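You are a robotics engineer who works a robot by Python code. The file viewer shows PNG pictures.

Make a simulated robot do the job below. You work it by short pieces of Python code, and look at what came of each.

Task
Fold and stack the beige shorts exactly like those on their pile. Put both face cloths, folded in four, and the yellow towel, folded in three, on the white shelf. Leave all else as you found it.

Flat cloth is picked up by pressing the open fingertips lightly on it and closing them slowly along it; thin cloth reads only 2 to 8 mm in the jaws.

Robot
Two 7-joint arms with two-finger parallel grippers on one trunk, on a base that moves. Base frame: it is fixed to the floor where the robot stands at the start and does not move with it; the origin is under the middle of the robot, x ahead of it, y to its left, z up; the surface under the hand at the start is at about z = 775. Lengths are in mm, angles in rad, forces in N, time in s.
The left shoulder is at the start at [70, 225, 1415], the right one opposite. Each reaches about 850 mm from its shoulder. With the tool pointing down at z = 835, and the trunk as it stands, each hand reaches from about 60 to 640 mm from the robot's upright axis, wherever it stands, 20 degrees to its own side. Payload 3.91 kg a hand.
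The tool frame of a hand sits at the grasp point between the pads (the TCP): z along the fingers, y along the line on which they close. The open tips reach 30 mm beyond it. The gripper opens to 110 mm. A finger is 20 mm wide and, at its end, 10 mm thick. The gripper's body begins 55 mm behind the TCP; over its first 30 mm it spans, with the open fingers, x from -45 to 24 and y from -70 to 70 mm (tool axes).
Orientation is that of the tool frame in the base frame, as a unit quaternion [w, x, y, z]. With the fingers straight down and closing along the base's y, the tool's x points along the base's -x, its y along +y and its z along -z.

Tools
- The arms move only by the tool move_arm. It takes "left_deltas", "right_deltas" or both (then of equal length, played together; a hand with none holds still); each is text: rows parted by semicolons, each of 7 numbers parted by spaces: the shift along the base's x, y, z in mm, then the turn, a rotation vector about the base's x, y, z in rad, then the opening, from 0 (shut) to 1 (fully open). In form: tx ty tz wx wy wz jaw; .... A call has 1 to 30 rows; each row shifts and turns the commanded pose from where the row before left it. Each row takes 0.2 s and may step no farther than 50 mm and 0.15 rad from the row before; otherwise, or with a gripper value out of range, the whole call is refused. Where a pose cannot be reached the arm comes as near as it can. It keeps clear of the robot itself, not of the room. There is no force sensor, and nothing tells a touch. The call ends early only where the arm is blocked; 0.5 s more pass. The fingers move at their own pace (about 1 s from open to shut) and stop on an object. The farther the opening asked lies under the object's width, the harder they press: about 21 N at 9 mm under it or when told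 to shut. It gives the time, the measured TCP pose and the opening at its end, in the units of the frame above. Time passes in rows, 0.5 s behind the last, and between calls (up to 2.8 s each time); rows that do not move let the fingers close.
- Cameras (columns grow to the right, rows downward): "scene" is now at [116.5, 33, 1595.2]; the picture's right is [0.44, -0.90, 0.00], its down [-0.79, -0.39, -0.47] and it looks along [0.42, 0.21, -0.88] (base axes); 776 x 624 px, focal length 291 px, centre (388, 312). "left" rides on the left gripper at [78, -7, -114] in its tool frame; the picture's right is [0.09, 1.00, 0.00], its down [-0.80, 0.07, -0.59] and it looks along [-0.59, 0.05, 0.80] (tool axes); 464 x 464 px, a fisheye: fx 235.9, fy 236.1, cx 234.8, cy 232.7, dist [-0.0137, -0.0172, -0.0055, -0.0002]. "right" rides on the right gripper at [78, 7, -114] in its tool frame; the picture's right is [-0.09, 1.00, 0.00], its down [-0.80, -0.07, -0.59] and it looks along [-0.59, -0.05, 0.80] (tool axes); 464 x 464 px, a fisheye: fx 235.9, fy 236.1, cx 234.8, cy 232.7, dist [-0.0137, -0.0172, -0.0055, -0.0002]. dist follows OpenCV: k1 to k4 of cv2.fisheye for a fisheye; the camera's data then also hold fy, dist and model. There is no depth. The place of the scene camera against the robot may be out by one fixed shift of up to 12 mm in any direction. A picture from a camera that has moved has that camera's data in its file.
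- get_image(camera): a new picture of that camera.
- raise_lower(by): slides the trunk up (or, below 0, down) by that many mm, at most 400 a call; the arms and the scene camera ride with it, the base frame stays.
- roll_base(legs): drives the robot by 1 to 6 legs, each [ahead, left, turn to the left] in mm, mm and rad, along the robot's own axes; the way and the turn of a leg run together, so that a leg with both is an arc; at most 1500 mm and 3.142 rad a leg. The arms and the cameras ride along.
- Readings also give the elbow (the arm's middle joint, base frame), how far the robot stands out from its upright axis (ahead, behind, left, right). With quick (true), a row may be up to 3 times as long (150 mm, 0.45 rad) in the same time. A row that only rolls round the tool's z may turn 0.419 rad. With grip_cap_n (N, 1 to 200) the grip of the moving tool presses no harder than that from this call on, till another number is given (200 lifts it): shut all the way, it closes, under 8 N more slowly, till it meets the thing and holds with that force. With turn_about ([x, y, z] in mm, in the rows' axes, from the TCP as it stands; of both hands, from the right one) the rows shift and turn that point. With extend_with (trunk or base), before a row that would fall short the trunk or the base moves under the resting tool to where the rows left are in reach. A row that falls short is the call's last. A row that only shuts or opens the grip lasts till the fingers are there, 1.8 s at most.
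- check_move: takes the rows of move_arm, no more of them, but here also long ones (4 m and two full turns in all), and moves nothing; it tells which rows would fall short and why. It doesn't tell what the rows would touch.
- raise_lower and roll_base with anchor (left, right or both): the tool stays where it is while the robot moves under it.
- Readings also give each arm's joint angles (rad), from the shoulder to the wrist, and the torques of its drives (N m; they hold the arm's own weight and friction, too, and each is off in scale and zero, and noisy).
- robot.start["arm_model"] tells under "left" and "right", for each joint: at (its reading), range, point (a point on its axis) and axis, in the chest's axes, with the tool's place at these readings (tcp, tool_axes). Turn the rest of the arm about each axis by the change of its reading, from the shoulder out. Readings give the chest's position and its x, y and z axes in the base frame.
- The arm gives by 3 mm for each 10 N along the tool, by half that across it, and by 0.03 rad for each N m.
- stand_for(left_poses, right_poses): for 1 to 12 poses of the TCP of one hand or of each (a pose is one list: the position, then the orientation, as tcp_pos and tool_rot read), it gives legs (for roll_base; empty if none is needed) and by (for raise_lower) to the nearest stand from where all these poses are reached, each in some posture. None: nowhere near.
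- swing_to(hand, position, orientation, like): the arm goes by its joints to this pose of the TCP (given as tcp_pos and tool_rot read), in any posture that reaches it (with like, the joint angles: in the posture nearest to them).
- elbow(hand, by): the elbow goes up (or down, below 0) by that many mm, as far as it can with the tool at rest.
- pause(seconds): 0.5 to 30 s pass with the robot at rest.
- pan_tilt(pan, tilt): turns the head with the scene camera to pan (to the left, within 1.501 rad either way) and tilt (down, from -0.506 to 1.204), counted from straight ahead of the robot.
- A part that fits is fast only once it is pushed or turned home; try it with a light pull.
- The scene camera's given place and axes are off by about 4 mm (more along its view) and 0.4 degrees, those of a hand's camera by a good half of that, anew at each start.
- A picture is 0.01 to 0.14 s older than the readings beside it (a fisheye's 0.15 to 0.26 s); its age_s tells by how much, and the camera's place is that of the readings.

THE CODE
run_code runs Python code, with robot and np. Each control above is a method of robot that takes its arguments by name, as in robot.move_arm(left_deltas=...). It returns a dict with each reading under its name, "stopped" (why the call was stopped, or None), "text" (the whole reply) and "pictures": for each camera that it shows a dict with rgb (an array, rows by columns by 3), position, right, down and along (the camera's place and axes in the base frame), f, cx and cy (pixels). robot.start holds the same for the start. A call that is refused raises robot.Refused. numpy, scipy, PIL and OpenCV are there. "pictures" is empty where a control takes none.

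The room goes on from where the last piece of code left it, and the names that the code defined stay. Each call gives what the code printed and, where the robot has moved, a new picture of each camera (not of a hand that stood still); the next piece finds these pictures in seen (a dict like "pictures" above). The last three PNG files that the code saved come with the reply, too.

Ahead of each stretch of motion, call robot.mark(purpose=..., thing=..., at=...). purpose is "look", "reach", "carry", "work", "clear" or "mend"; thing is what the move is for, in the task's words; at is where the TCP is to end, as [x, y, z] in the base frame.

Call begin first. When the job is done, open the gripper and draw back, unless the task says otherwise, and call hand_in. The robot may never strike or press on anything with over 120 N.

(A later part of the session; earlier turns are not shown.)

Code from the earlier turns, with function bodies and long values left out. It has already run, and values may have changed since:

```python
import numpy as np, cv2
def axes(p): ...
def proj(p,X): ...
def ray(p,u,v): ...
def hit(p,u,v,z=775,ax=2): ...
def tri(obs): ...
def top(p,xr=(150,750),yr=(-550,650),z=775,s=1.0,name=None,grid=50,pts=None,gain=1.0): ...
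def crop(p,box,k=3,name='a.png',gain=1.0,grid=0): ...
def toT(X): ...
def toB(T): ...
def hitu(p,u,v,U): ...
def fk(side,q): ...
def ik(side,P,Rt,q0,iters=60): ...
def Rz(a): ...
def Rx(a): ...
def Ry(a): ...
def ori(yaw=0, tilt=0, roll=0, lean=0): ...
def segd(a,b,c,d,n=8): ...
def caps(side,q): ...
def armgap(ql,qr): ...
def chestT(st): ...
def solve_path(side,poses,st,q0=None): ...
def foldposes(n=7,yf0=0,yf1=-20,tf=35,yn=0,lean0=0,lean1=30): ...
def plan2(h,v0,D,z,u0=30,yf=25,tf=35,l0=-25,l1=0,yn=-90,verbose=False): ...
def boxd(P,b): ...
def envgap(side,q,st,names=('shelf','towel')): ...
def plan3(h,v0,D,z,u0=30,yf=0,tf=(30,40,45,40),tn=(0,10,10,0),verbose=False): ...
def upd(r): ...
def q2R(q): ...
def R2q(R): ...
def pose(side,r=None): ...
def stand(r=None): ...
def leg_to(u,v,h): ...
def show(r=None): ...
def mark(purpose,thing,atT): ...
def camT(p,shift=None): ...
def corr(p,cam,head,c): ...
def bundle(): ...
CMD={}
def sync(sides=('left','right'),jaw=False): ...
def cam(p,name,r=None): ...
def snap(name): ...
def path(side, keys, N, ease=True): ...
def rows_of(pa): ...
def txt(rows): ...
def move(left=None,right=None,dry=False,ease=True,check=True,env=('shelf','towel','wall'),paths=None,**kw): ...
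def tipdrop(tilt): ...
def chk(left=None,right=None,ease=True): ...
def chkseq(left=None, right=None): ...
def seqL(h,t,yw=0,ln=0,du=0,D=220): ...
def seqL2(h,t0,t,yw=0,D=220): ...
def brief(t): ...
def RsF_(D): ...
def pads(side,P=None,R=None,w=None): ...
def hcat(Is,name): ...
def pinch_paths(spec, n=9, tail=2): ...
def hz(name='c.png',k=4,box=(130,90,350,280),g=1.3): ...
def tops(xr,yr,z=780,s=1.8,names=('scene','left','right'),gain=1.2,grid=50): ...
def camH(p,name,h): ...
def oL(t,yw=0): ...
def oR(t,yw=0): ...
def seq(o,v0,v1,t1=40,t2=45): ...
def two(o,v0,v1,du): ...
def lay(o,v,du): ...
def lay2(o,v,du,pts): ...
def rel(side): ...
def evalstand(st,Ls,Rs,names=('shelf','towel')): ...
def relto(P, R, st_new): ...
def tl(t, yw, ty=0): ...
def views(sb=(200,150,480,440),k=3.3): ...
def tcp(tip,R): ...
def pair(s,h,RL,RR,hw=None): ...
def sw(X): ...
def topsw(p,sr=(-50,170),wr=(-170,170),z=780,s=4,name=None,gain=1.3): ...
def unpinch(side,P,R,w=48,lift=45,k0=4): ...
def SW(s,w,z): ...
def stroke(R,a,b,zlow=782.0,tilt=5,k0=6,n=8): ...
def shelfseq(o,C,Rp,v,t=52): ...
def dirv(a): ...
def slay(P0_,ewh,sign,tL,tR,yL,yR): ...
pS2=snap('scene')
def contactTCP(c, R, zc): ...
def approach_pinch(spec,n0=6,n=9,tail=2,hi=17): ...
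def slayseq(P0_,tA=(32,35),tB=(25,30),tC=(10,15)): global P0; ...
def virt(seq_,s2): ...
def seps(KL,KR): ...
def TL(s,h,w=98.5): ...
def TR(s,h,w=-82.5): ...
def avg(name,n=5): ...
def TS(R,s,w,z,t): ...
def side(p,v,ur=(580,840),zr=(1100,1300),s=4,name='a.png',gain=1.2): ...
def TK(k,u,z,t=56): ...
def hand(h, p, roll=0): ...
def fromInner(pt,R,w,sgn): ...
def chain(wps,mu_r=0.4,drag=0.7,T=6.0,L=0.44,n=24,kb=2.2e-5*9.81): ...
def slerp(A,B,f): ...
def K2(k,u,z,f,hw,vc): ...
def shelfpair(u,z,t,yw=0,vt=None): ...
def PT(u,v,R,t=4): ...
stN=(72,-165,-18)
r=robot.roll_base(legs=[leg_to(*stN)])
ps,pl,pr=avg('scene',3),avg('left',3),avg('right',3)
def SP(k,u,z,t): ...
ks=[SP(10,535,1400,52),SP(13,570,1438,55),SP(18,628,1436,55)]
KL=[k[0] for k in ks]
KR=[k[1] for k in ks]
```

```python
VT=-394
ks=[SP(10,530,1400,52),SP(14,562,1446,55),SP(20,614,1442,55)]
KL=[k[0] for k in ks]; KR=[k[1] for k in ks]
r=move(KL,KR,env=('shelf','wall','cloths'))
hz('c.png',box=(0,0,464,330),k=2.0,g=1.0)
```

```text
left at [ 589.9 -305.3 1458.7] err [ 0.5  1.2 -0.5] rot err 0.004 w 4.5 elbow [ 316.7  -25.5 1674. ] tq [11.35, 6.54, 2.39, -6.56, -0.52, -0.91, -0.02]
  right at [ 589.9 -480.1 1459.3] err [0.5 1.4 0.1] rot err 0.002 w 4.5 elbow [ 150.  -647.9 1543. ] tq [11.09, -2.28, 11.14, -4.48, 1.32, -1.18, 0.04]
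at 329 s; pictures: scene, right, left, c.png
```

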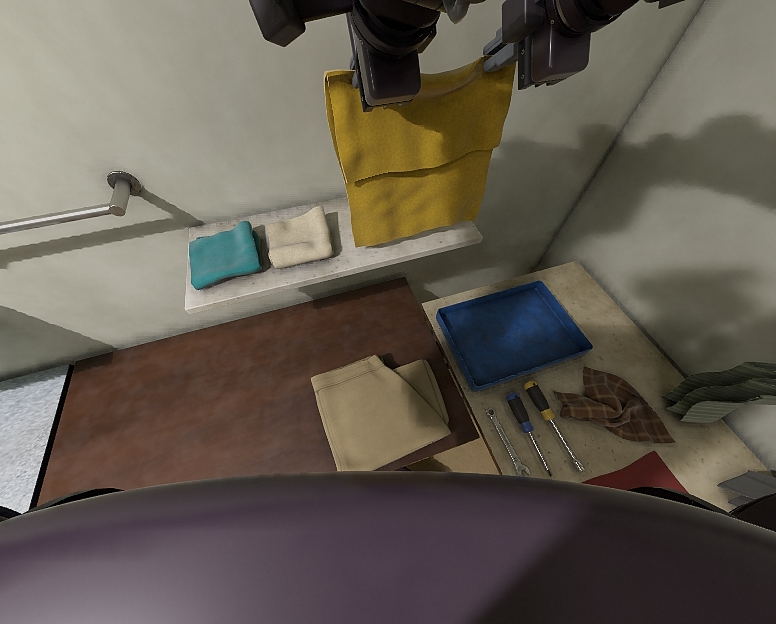

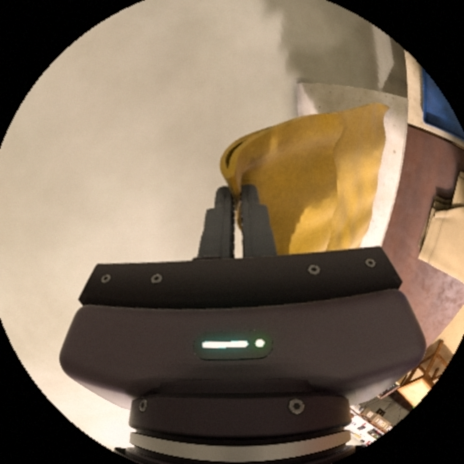

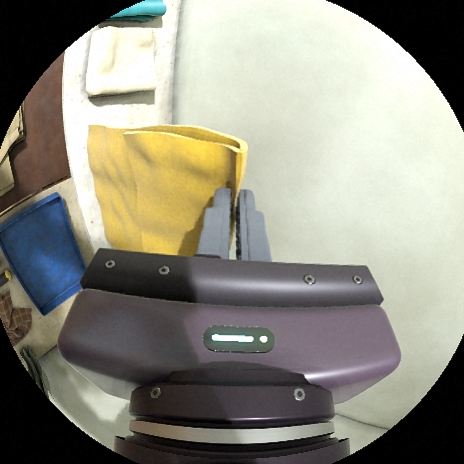

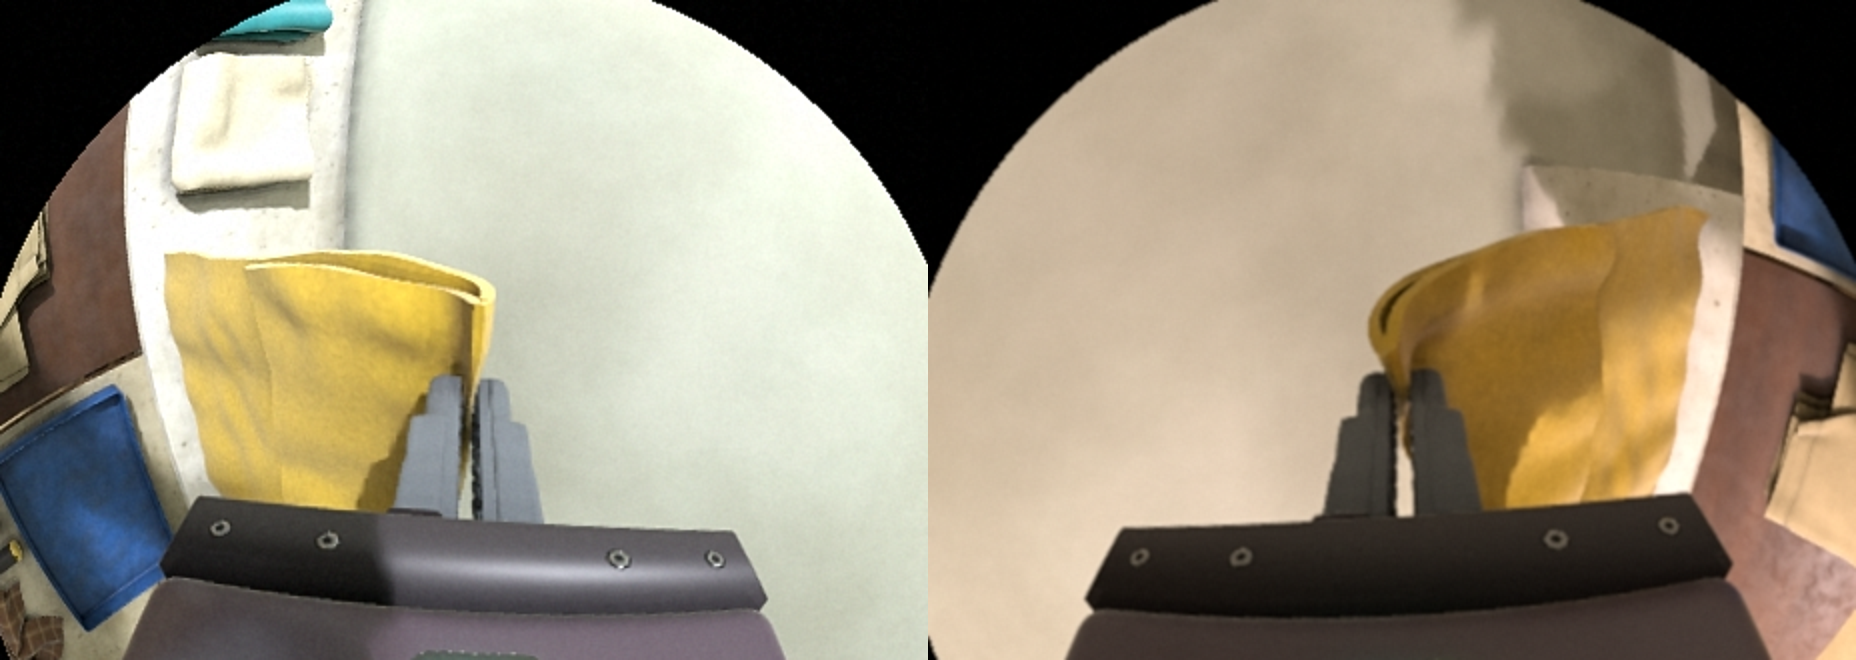

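```python
ps,pl,pr=avg('scene',3),avg('left',3),avg('right',3)
crop(ps,(310,50,530,270),4.5,'a.png',gain=1.3,grid=20)
print('B left',tri([(ps,355,247.5),(pl,89,125.5)]),'B right',tri([(ps,477,220),(pr,389,107)]))
print('A left',tri([(ps,354,181),(pl,123,133)]),'A right',tri([(ps,499,145),(pr,343,113)]))
```

```text
B left (array([ 638.5, -279.6, 1138.9]), [0.7, 0.7]) B right (array([ 611.1, -538.2, 1168.2]), [2.9, 2.9])
A left (array([ 613.1, -280.1, 1303.3]), [6.5, 6.5]) A right (array([ 603. , -530.9, 1326.6]), [0.3, 0.3])
at 329 s; pictures: a.png
```

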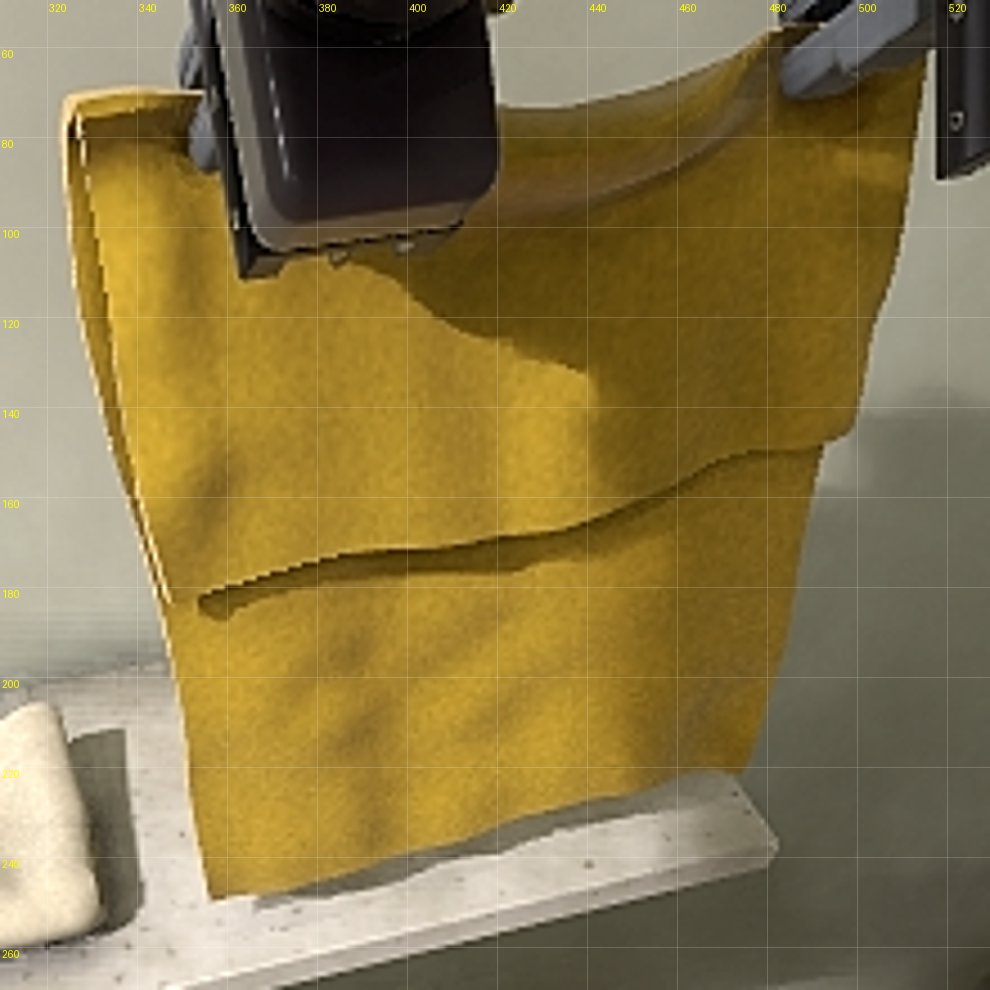

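```python
VT=-396; hw=88
def SP2(k,u,z,t,du=0,dz=-14):
    return (k,tcp([u,VT+hw,z],oL(t)),oL(t),0),(k,tcp([u+du,VT-hw,z+dz],oR(t)),oR(t),0)
ks=[SP2(4,614,1431,55),SP2(7,642,1417,55),SP2(10,684,1384,55),SP2(20,792,1272,55,du=-4,dz=-13)]
KL=[k[0] for k in ks]; KR=[k[1] for k in ks]
move(KL,KR,dry=True,env=('shelf','wall','cloths'))
mark('work','yellow towel',KL[-1][1])
r=move(KL,KR,env=('shelf','wall','cloths'))
hz('c.png',box=(0,0,464,330),k=2.0,g=1.0)
crop(snap('scene'),(260,110,520,300),4,'a.png',gain=1.3,grid=20)
```

```text
left max step 20.7 0.0 rows 20
right max step 20.2 0.0 rows 20
left ik err 0.5 env {'shelf': 135, 'wall': 23, 'cloths': 115} q end [1.64, 0.22, -1.44, 1.19, -1.34, -0.89, 1.1]
right ik err 0.3 env {'shelf': 122, 'wall': 27, 'cloths': 230} q end [1.34, 0.49, -1.08, 1.24, -0.84, -0.54, -0.02]
arm gap 79
every row is in reach
  left at [ 768.6 -306.5 1289. ] err [ 1.2  1.5 -0.2] rot err 0.004 w 4.5 elbow [ 459.   -47.6 1542. ] tq [18.67, 2.05, 5.07, -5.35, 0.05, -0.83, -0.07]
  right at [ 763.4 -482.8 1275.7] err [-0.1  1.2 -0.5] rot err 0.002 w 4.5 elbow [ 281.  -595.4 1475. ] tq [17.55, -0.07, 12.0, -3.09, 1.4, -0.69, 0.07]
at 334 s; pictures: scene, right, left, c.png, a.png
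```

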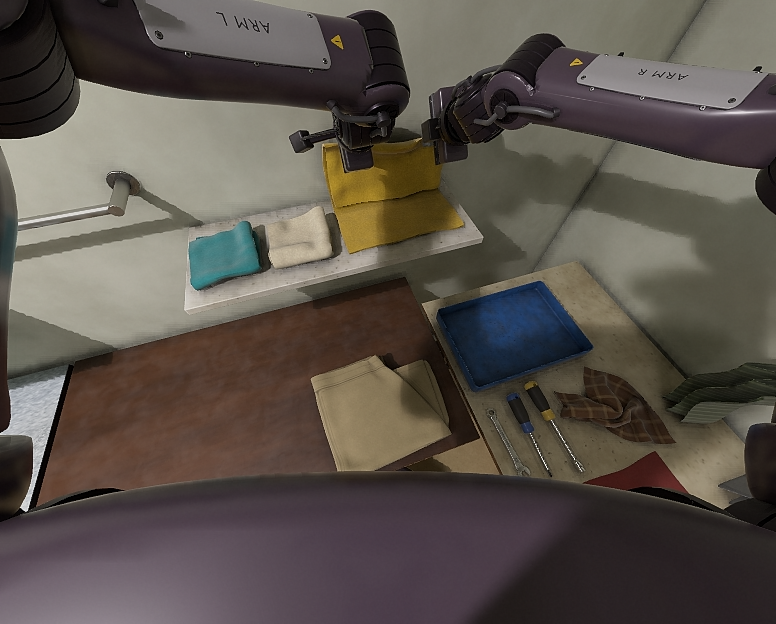

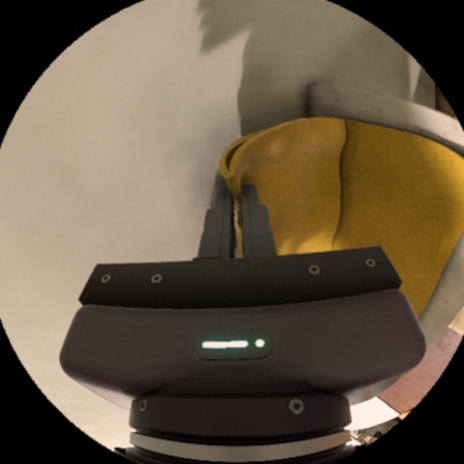

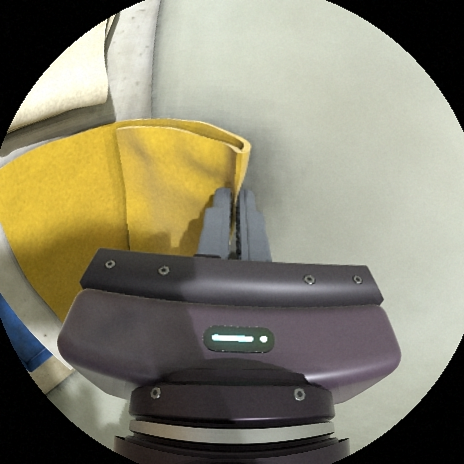

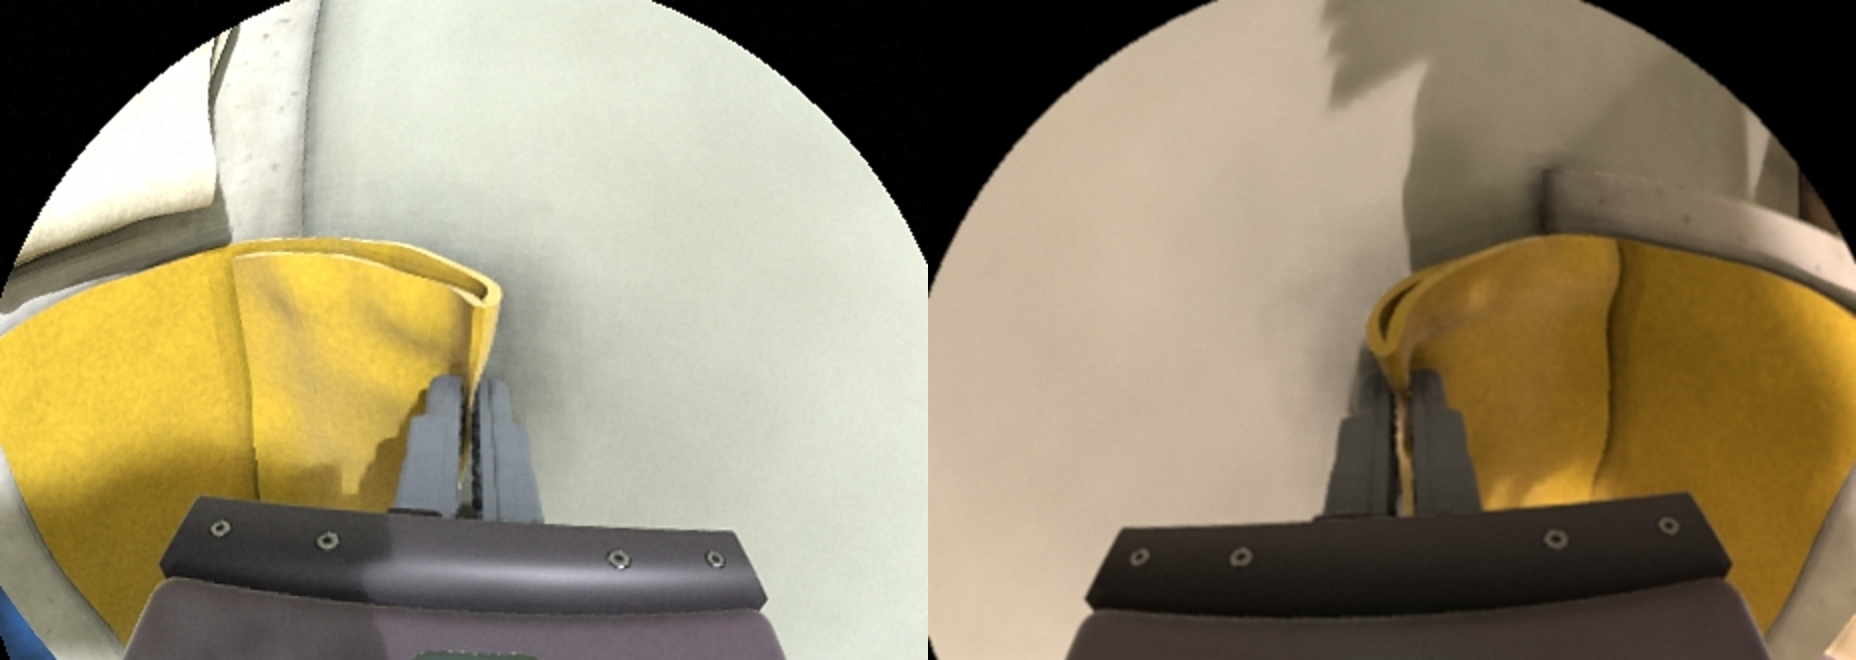

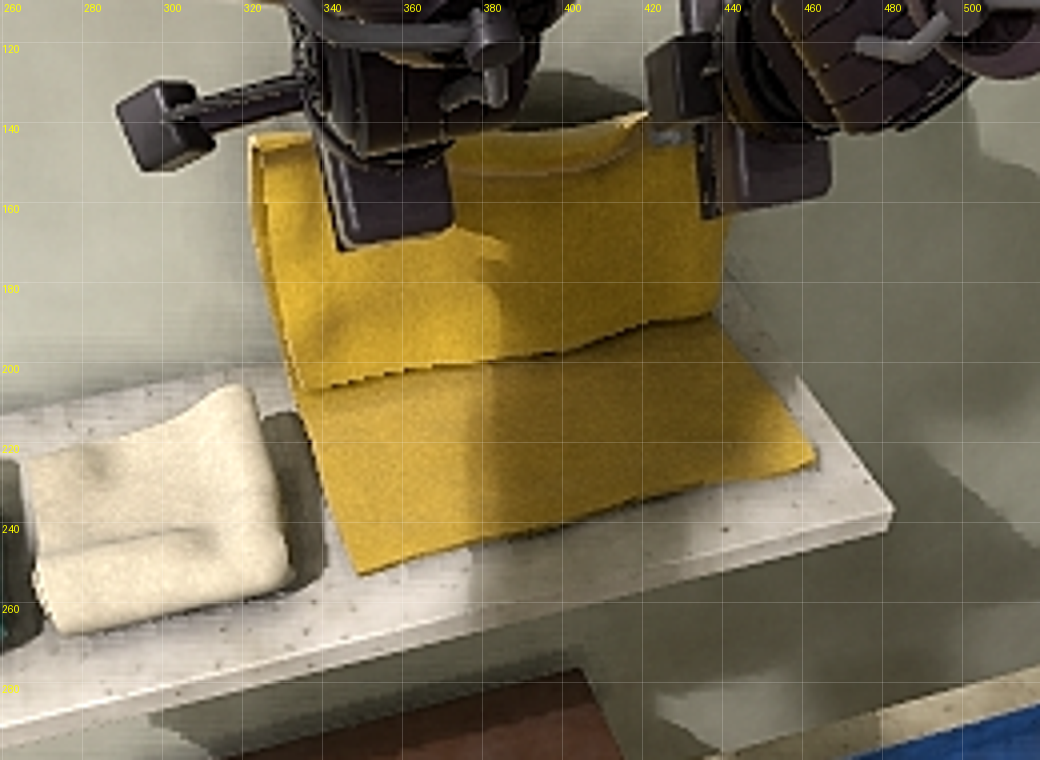

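```python
ps,pl,pr=avg('scene',3),avg('left',3),avg('right',3)
top(ps,xr=(580,840),yr=(-580,-200),z=1130,s=2.8,name='a.png',grid=20,gain=1.3)
print('B',hit(ps,349.5,253,1130),hit(ps,463.5,224.5,1130))
print('A left',tri([(ps,334,207.5),(pl,117,128)]),'A right',tri([(ps,437,187),(pr,345,120)]))
```

```text
B [ 636.3 -265.  1130. ] [ 643.2 -532.8 1130. ]
A left (array([ 783.3, -266. , 1136.7]), [1.3, 1.3]) A right (array([ 778.7, -525.3, 1138.3]), [1.1, 1.1])
at 334 s; pictures: a.png
```

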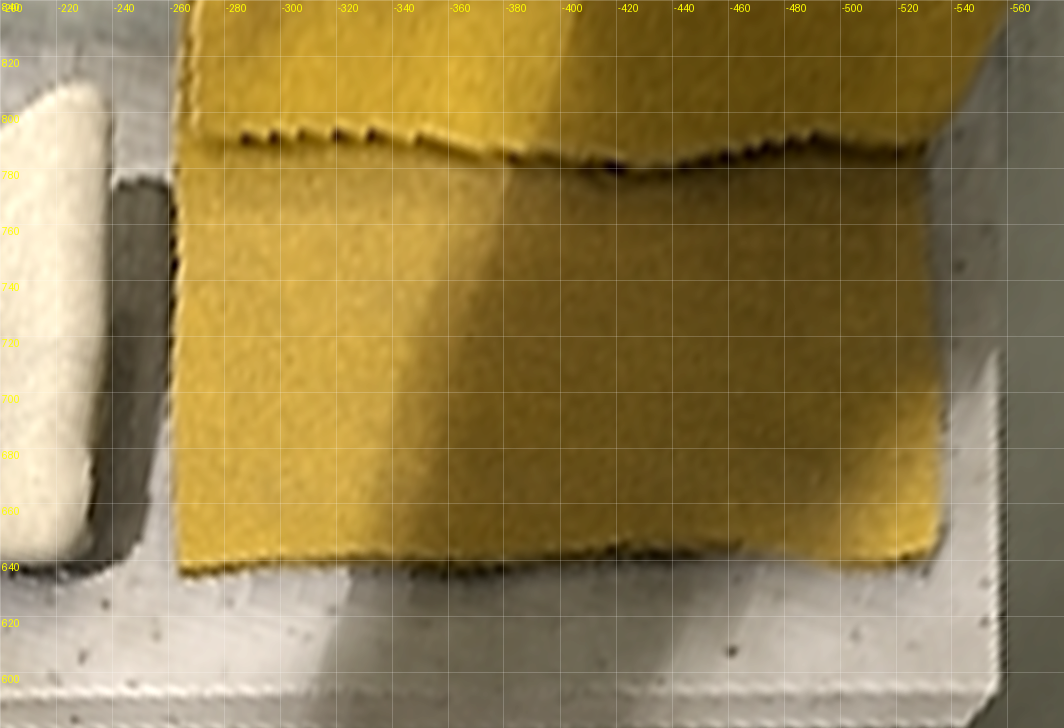

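```python
VT=-398
ks=[SP2(5,748,1127+112,55,du=3,dz=-11),SP2(9,700,1127+76,54,du=8,dz=-7),SP2(13,665,1127+46,52,du=11,dz=-3),SP2(17,647,1127+23,50,du=12,dz=0)]
KL=[k[0] for k in ks]; KR=[k[1] for k in ks]
mark('work','yellow towel',KL[-1][1])
r=move(KL,KR,env=('shelf','wall','cloths'))
hz('c.png',box=(0,0,464,330),k=2.0,g=1.0)
ps=snap('scene'); crop(ps,(260,130,520,320),4,'a.png',gain=1.3,grid=20)
```

```text
left at [ 625.1 -308.1 1168.8] err [ 1.1  1.9 -0.5] rot err 0.007 w 4.5 elbow [ 467.  -75. 1506.] tq [16.07, 1.92, 5.83, -2.34, -0.75, -0.62, 0.02]
  right at [ 636.6 -484.7 1168.8] err [ 0.6  1.3 -0.5] rot err 0.005 w 4.5 elbow [ 218.  -652.8 1448. ] tq [13.56, -0.35, 11.84, -0.82, 1.23, -0.64, 0.05]
at 338 s; pictures: scene, right, left, c.png, a.png
```

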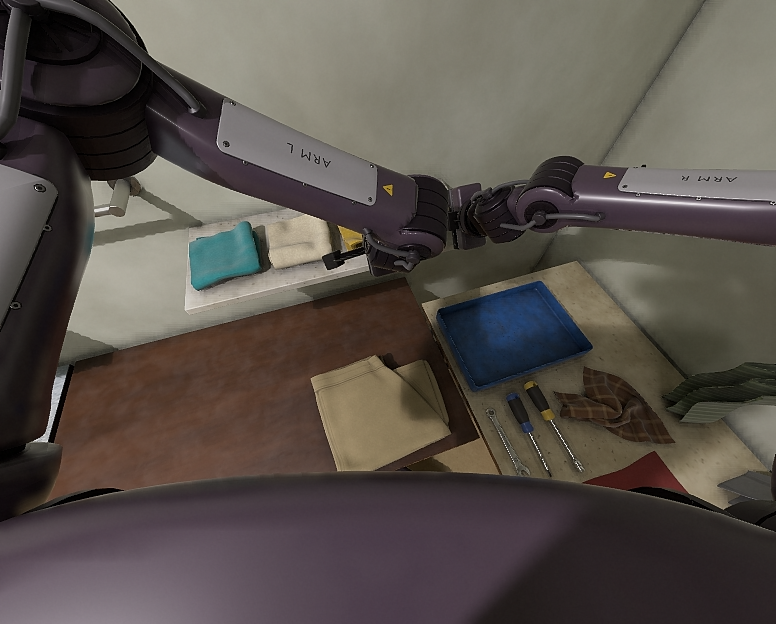

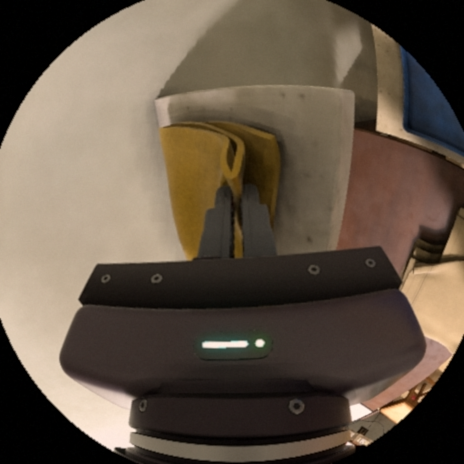

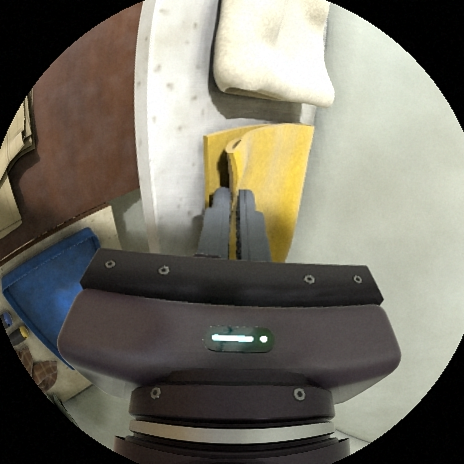

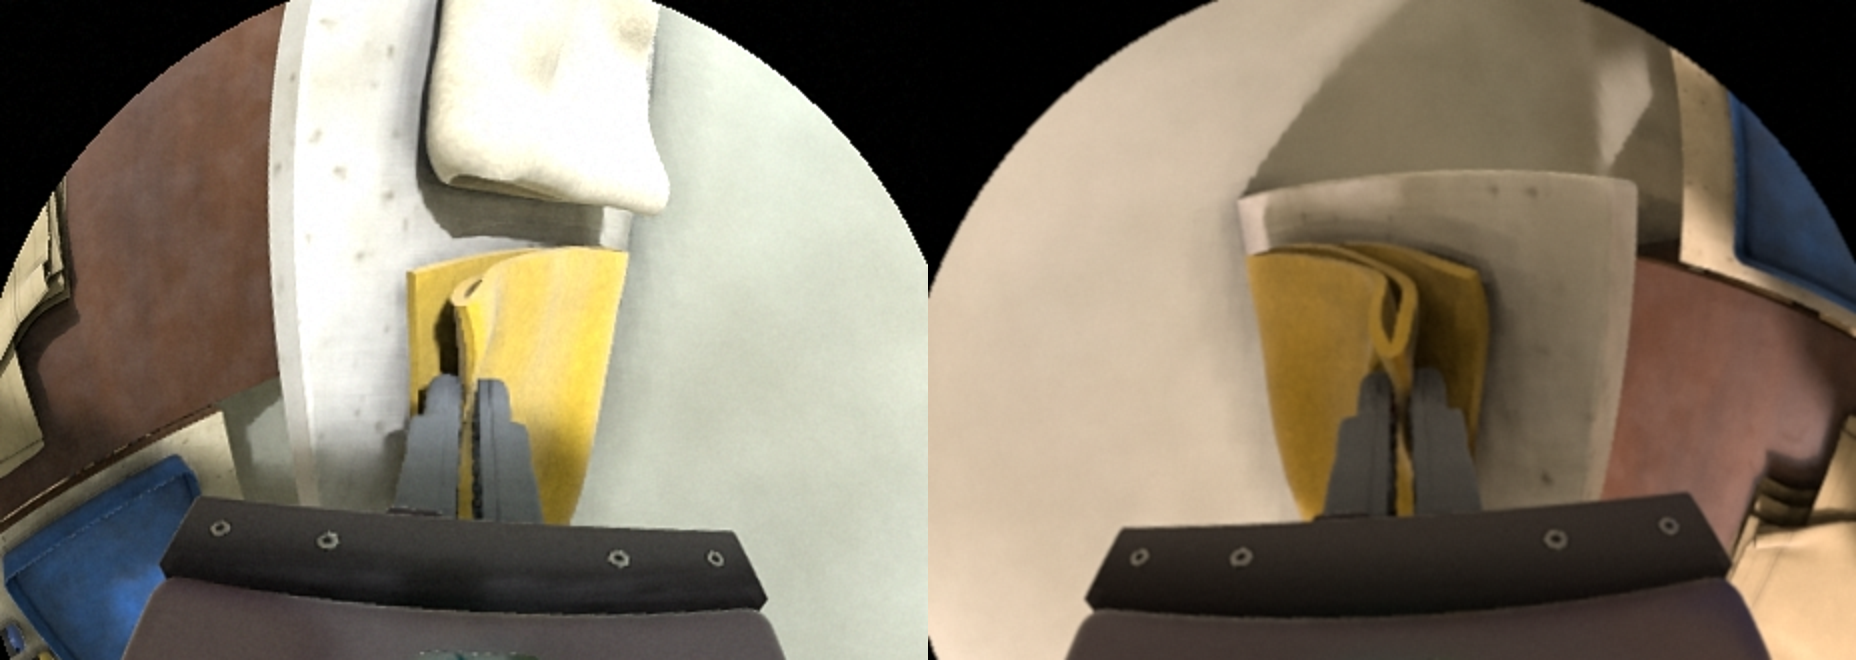

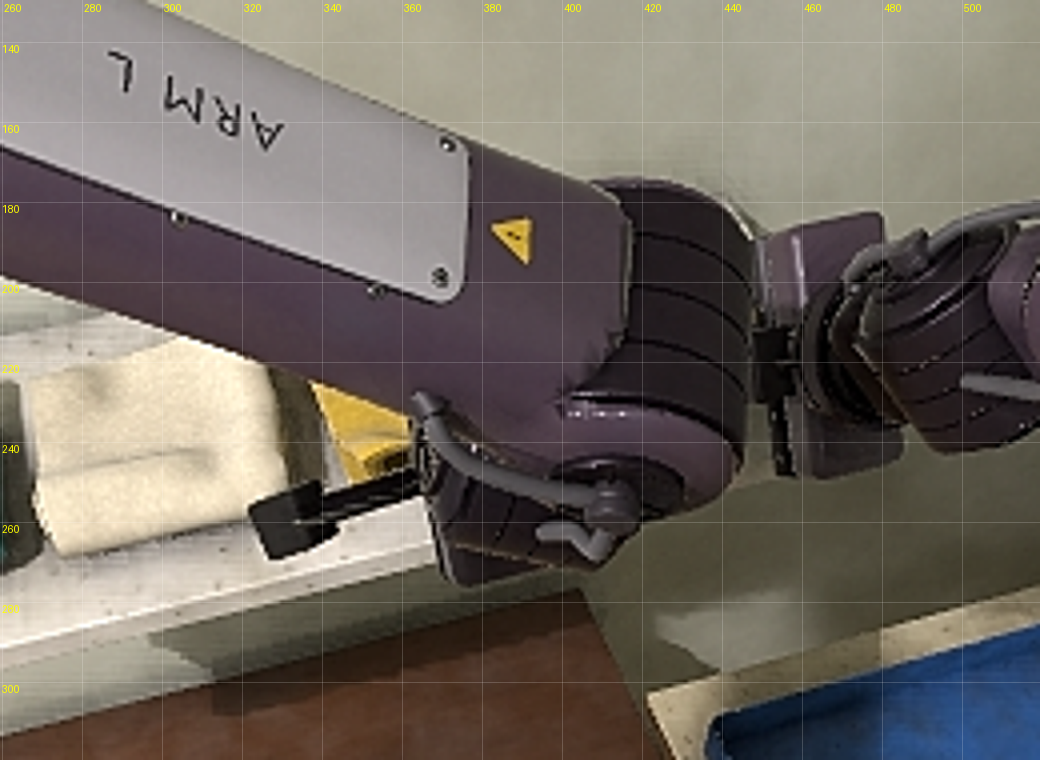

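```python
pl,pr=avg('left',3),avg('right',3)
print('apex L',hit(pl,231,152,-267,1),'apex R',hit(pr,231,178,-524,1))
print('hem L',hit(pl,204.5,136,1131),'hem R',hit(pr,274,135,1131))
print('far fold L',hit(pl,314,126,1143),'R',hit(pr,160,128,1143))
hcat([crop(pl,(190,105,330,215),6,None,gain=1.0),crop(pr,(150,105,290,215),6,None,gain=1.7)],'c.png')
```

```text
apex L [ 634.7 -267.  1155.9] apex R [ 613.6 -524.  1185.1]
hem L [ 637.3 -262.7 1131. ] hem R [ 639.  -527.8 1131. ]
far fold L [ 795.8 -263.1 1143. ] R [ 787.8 -523.8 1143. ]
at 338 s; pictures: c.png
```

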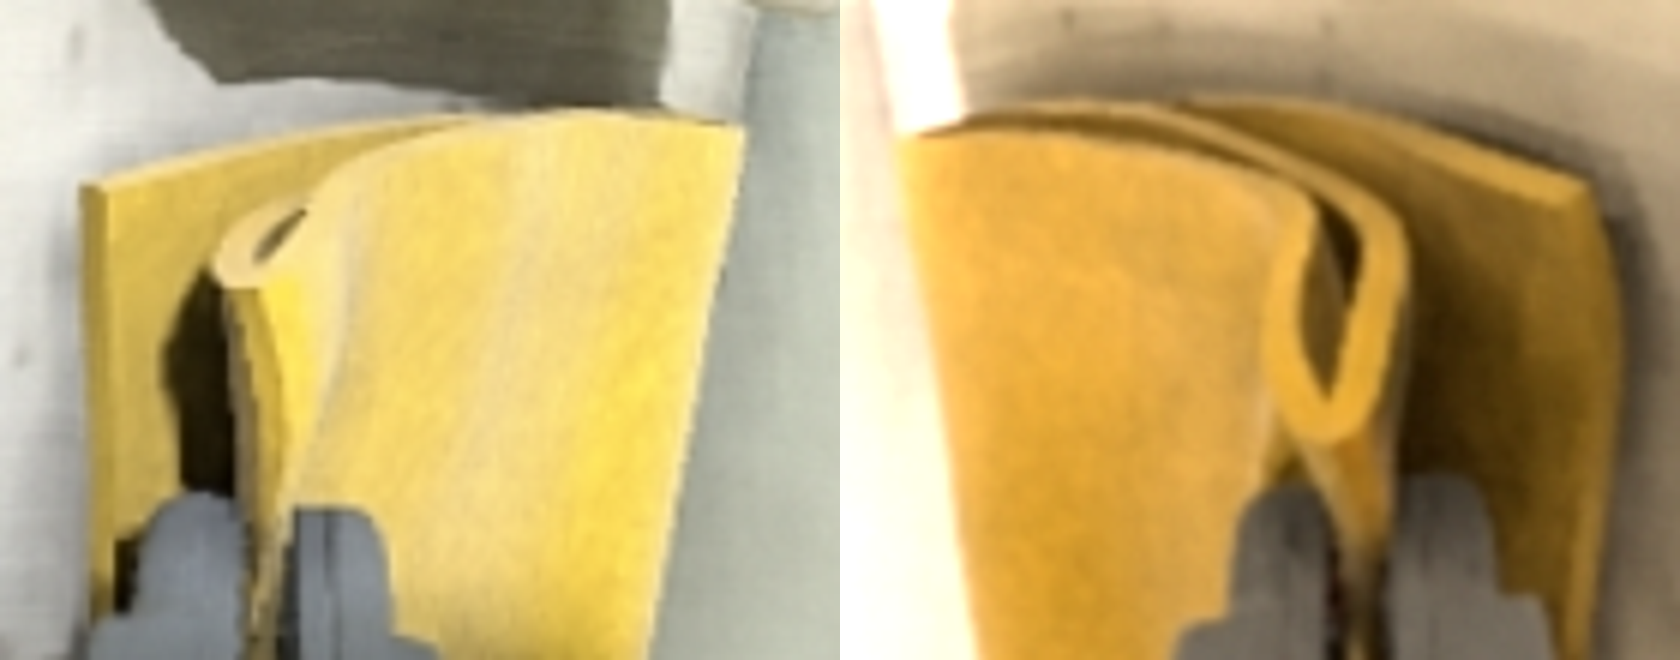

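```python
Ks={}
for s,sg in(('left',1),('right',-1)):
    P,R,w=CMD[s]
    Ks[s]=[(1,P,R,8),(3,P+[0,0,3],R,24),(4,P+[0,0,4],R,25),(8,P+[-42,0,38],R,36),(18,np.array([470,P[1]+sg*(150 if sg>0 else 90),1150.]),(oL if sg>0 else oR)(32),60)]
move(Ks['left'],Ks['right'],dry=True,env=('shelf','wall','cloths'))
```

```text
left max step 27.9 0.046 rows 18
right max step 22.6 0.046 rows 18
left ik err 0.1 env {'shelf': 13, 'wall': 168, 'cloths': 45} q end [2.1, 0.3, -2.11, 2.41, -1.35, -0.32, 2.34]
right ik err 0.3 env {'shelf': 13, 'wall': 156, 'cloths': 208} q end [1.09, 1.31, -1.13, 2.08, -1.08, -0.32, 0.31]
arm gap 80
every row is in reach
at 338 s; pictures: scene
```

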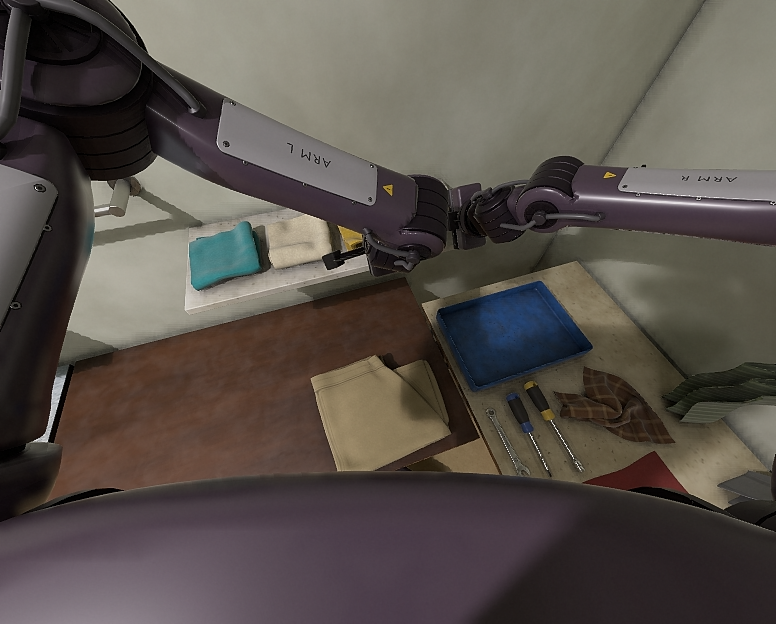

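```python
for s in Ks:
    P,R,w=CMD[s]; Ks[s]=Ks[s][:3]+[(10,P+[-58,0,52],R,44)]
mark('clear','yellow towel',Ks['left'][-1][1])
r=move(Ks['left'],Ks['right'],env=('shelf','wall','cloths'))
pl,pr=avg('left',3),avg('right',3)
hcat([crop(pl,(170,70,330,270),5,None,gain=1.0),crop(pr,(140,70,300,270),5,None,gain=1.6)],'c.png')
```

```text
left at [ 567.3 -308.1 1220.8] err [ 1.3  1.9 -0.5] rot err 0.004 w 44.4 elbow [ 411.5  -95.1 1579. ] tq [14.14, 4.1, 4.55, -4.01, -1.1, -0.53, -0.08]
  right at [ 578.9 -485.  1221.1] err [ 0.8  1.  -0.2] rot err 0.003 w 43.8 elbow [ 164.4 -673.2 1464. ] tq [11.38, -2.23, 11.88, -1.46, 1.21, -0.83, 0.11]
at 340 s; pictures: scene, right, left, c.png
```

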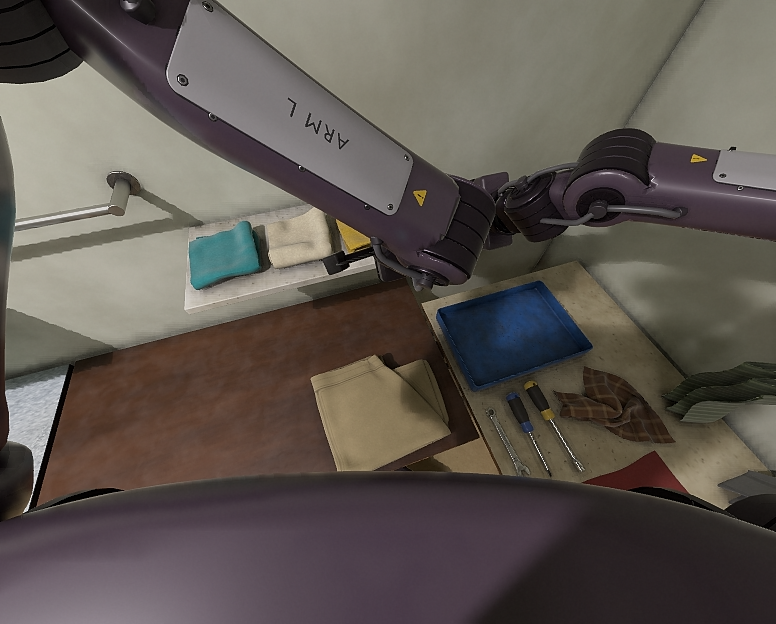

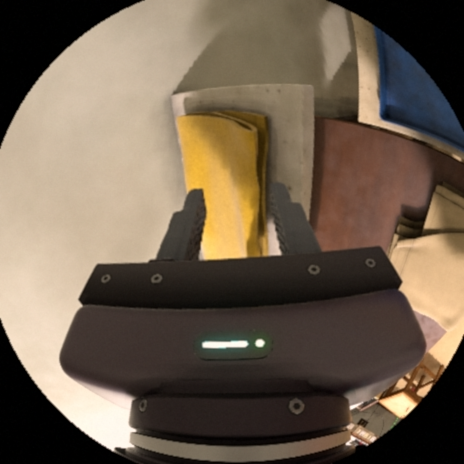

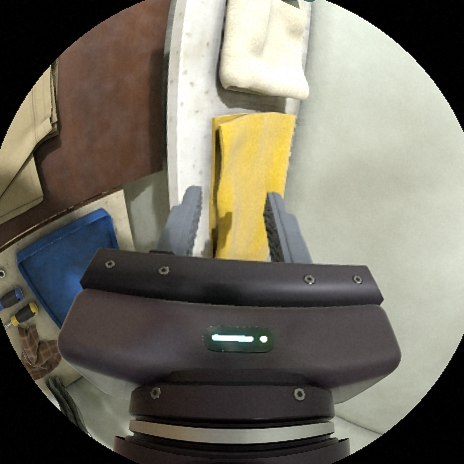

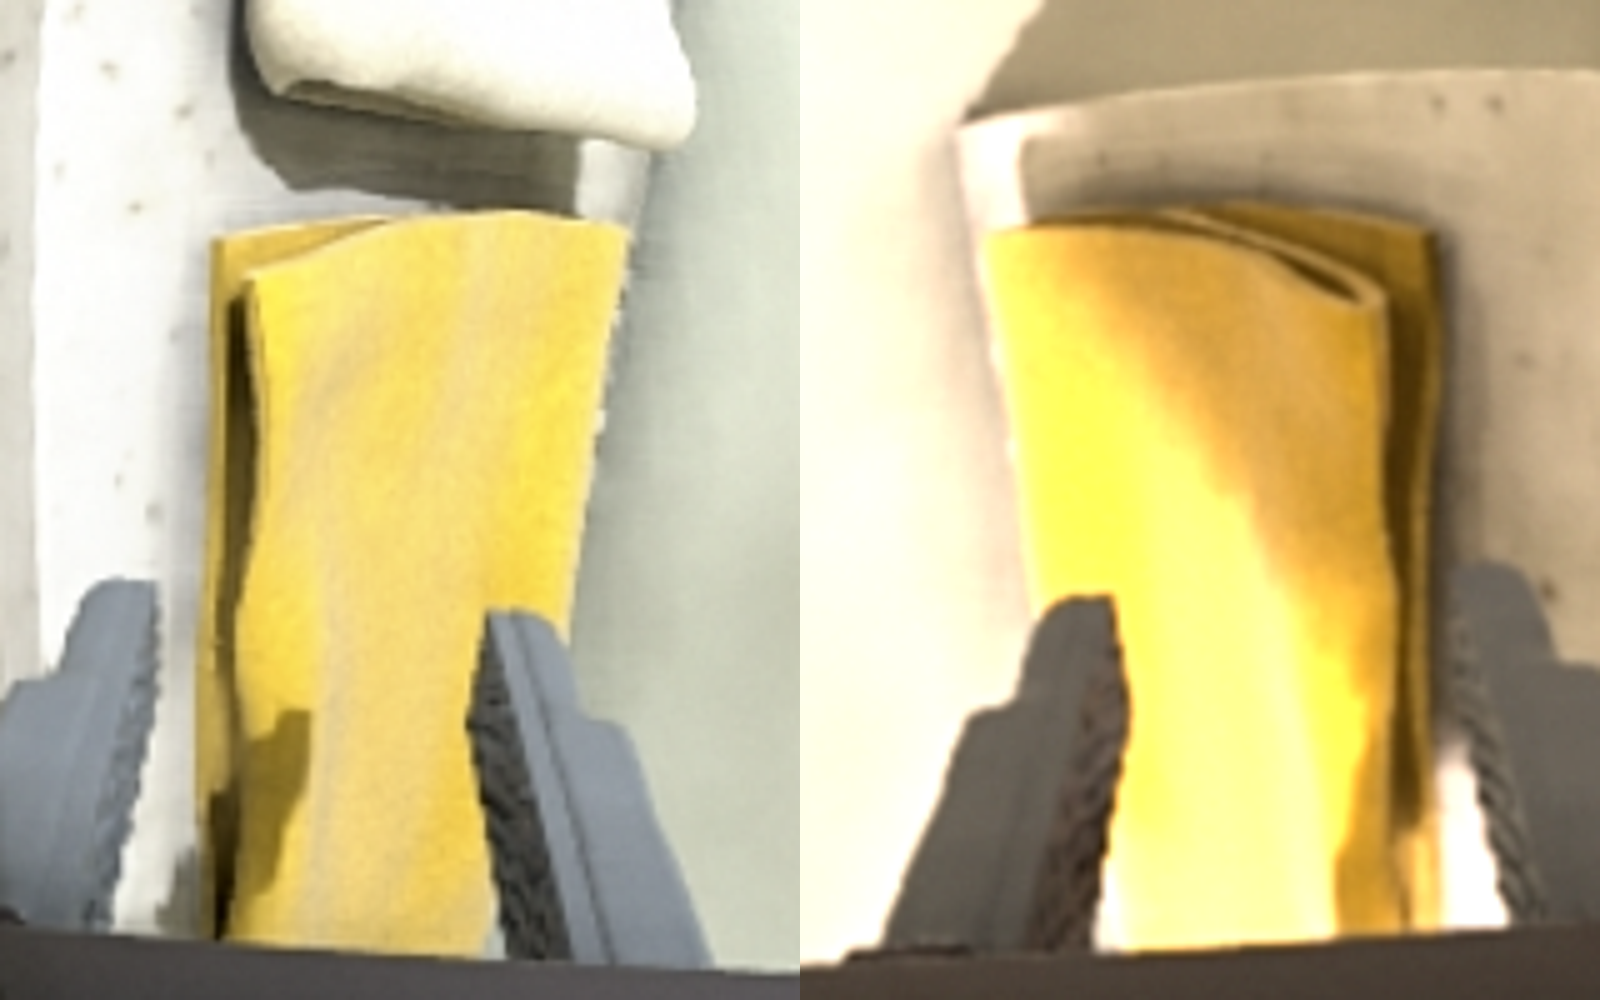

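```python
ps=avg('scene',4); crop(ps,(295,340,475,480),6,'a.png',gain=1.3,grid=20)
top(ps,xr=(240,600),yr=(-470,-50),z=812,s=2.5,name='b.png',grid=50,gain=1.3)
crop(pl,(0,50,90,230),6,'d.png',gain=1.2)
```

```text
at 340 s; pictures: a.png, b.png, d.png
```

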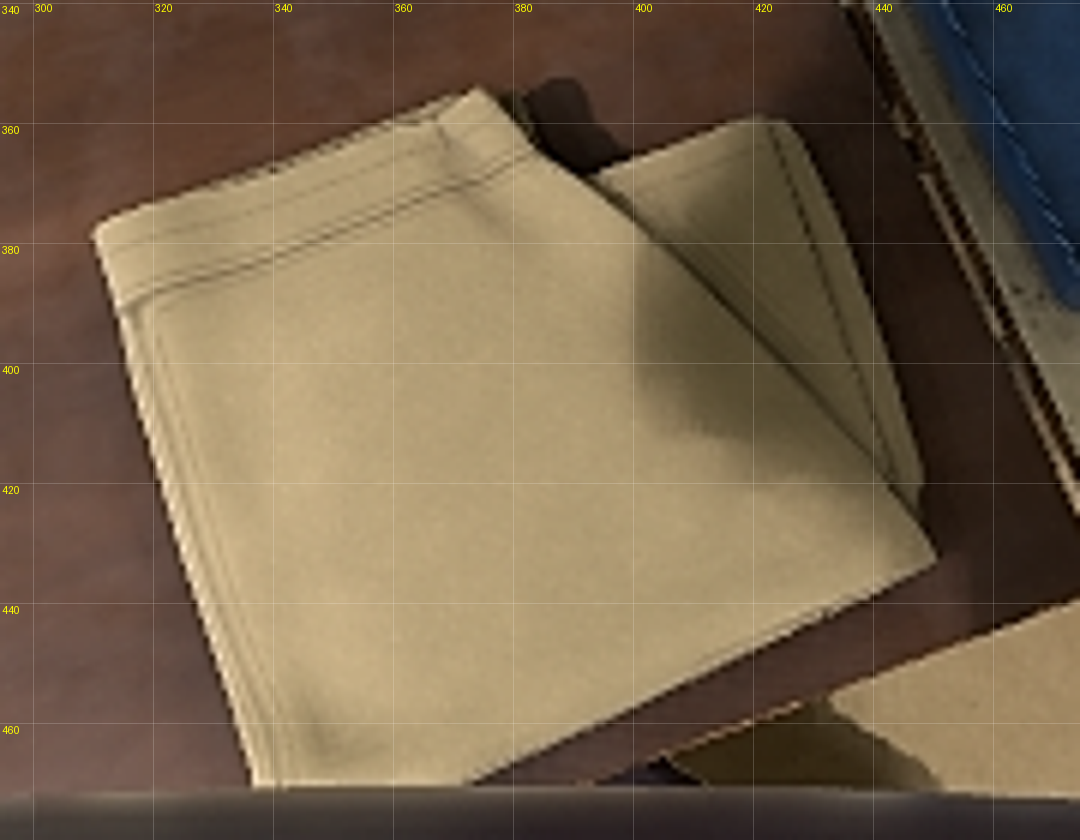

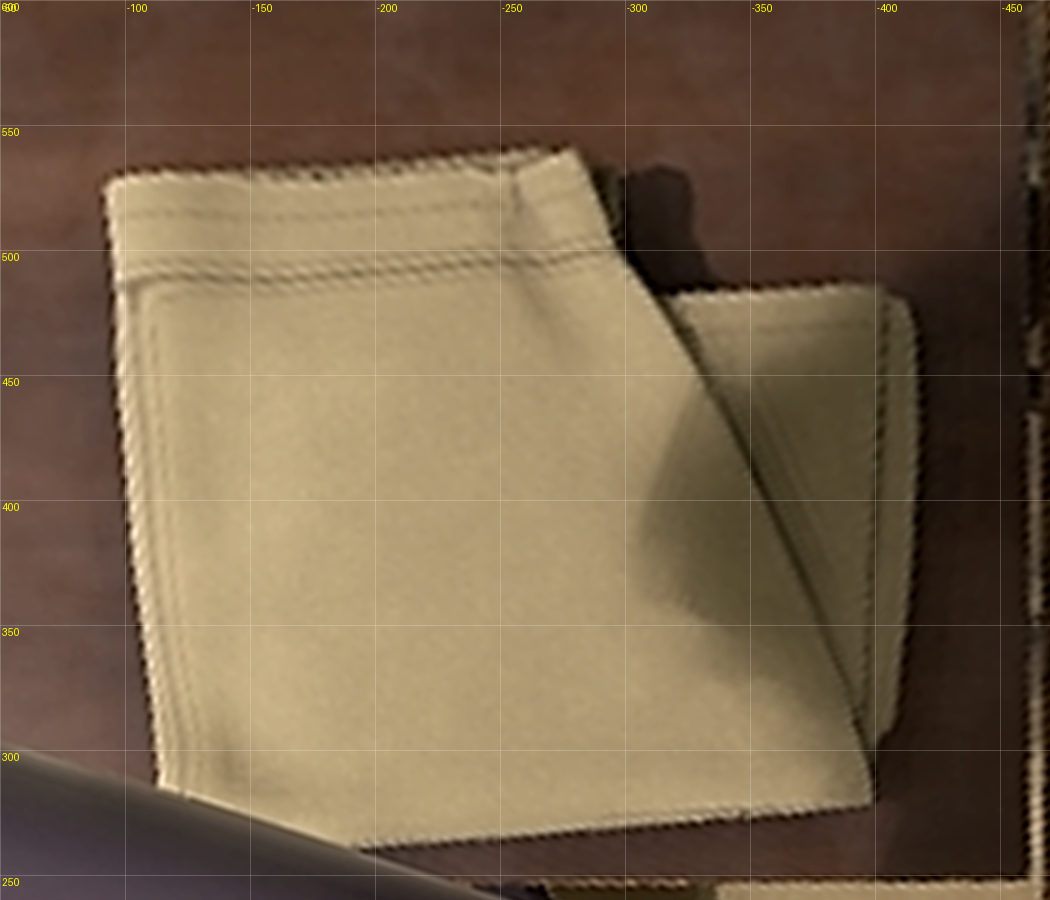

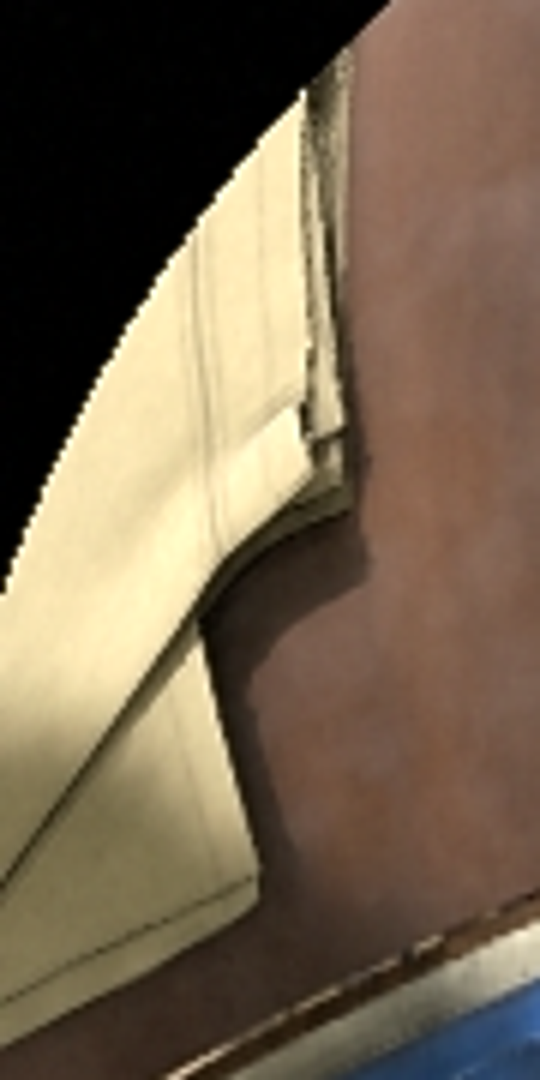

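```python
crm=pl
KL=[(5,np.array([505,-270,1205.]),oL(44),60),(17,np.array([440,-40,1000.]),oL(18),90)]
KR=[(5,np.array([510,-500,1205.]),oR(44),60),(17,np.array([420,-570,1020.]),oR(18),90)]
move(KL,KR,dry=True,env=('shelf','wall','cloths'))
```

```text
left max step 36.5 0.051 rows 17
right max step 25.0 0.051 rows 17
left ik err 0.5 env {'shelf': 66, 'wall': 226, 'cloths': 74} q end [0.88, 1.15, -1.5, 2.32, -1.24, -0.88, 1.34]
right ik err 0.3 env {'shelf': 64, 'wall': 214, 'cloths': 228} q end [0.86, 1.22, -1.19, 1.94, -1.06, -0.41, 0.22]
arm gap 80
every row is in reach
at 340 s; pictures: scene
```

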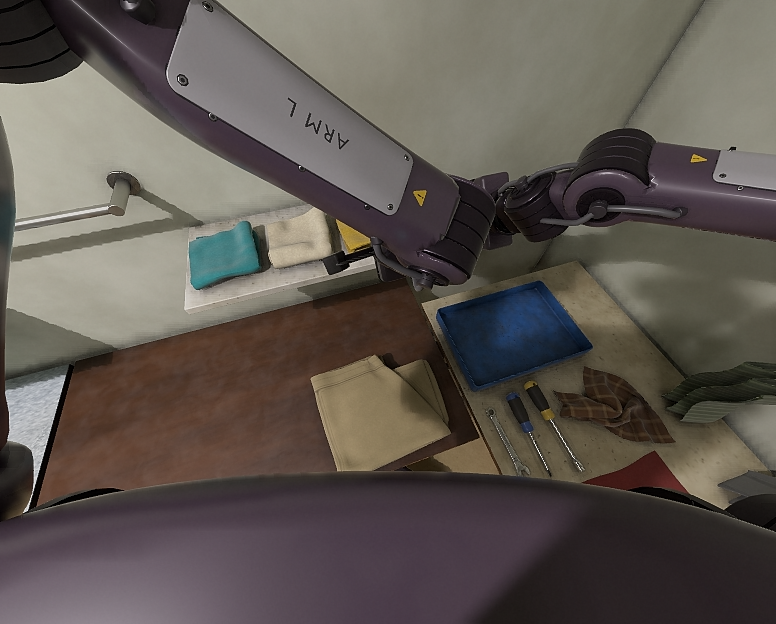

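```python
print('cream far right',tri([(ps,318.5,205.5),(pl,308.5,91)]))
# the teal's raised corner from two head positions
crop(pS2,(250,130,380,230),8,'a.png',gain=1.1,grid=10)
crop(ps,(180,200,345,300),7,'b.png',gain=1.2,grid=10)
crop(pl,(210,0,330,110),8,'d.png',gain=0.85,grid=10)
```

```text
cream far right (array([ 738.8, -226. , 1180.7]), [3.6, 3.6])
at 340 s; pictures: a.png, b.png, d.png
```

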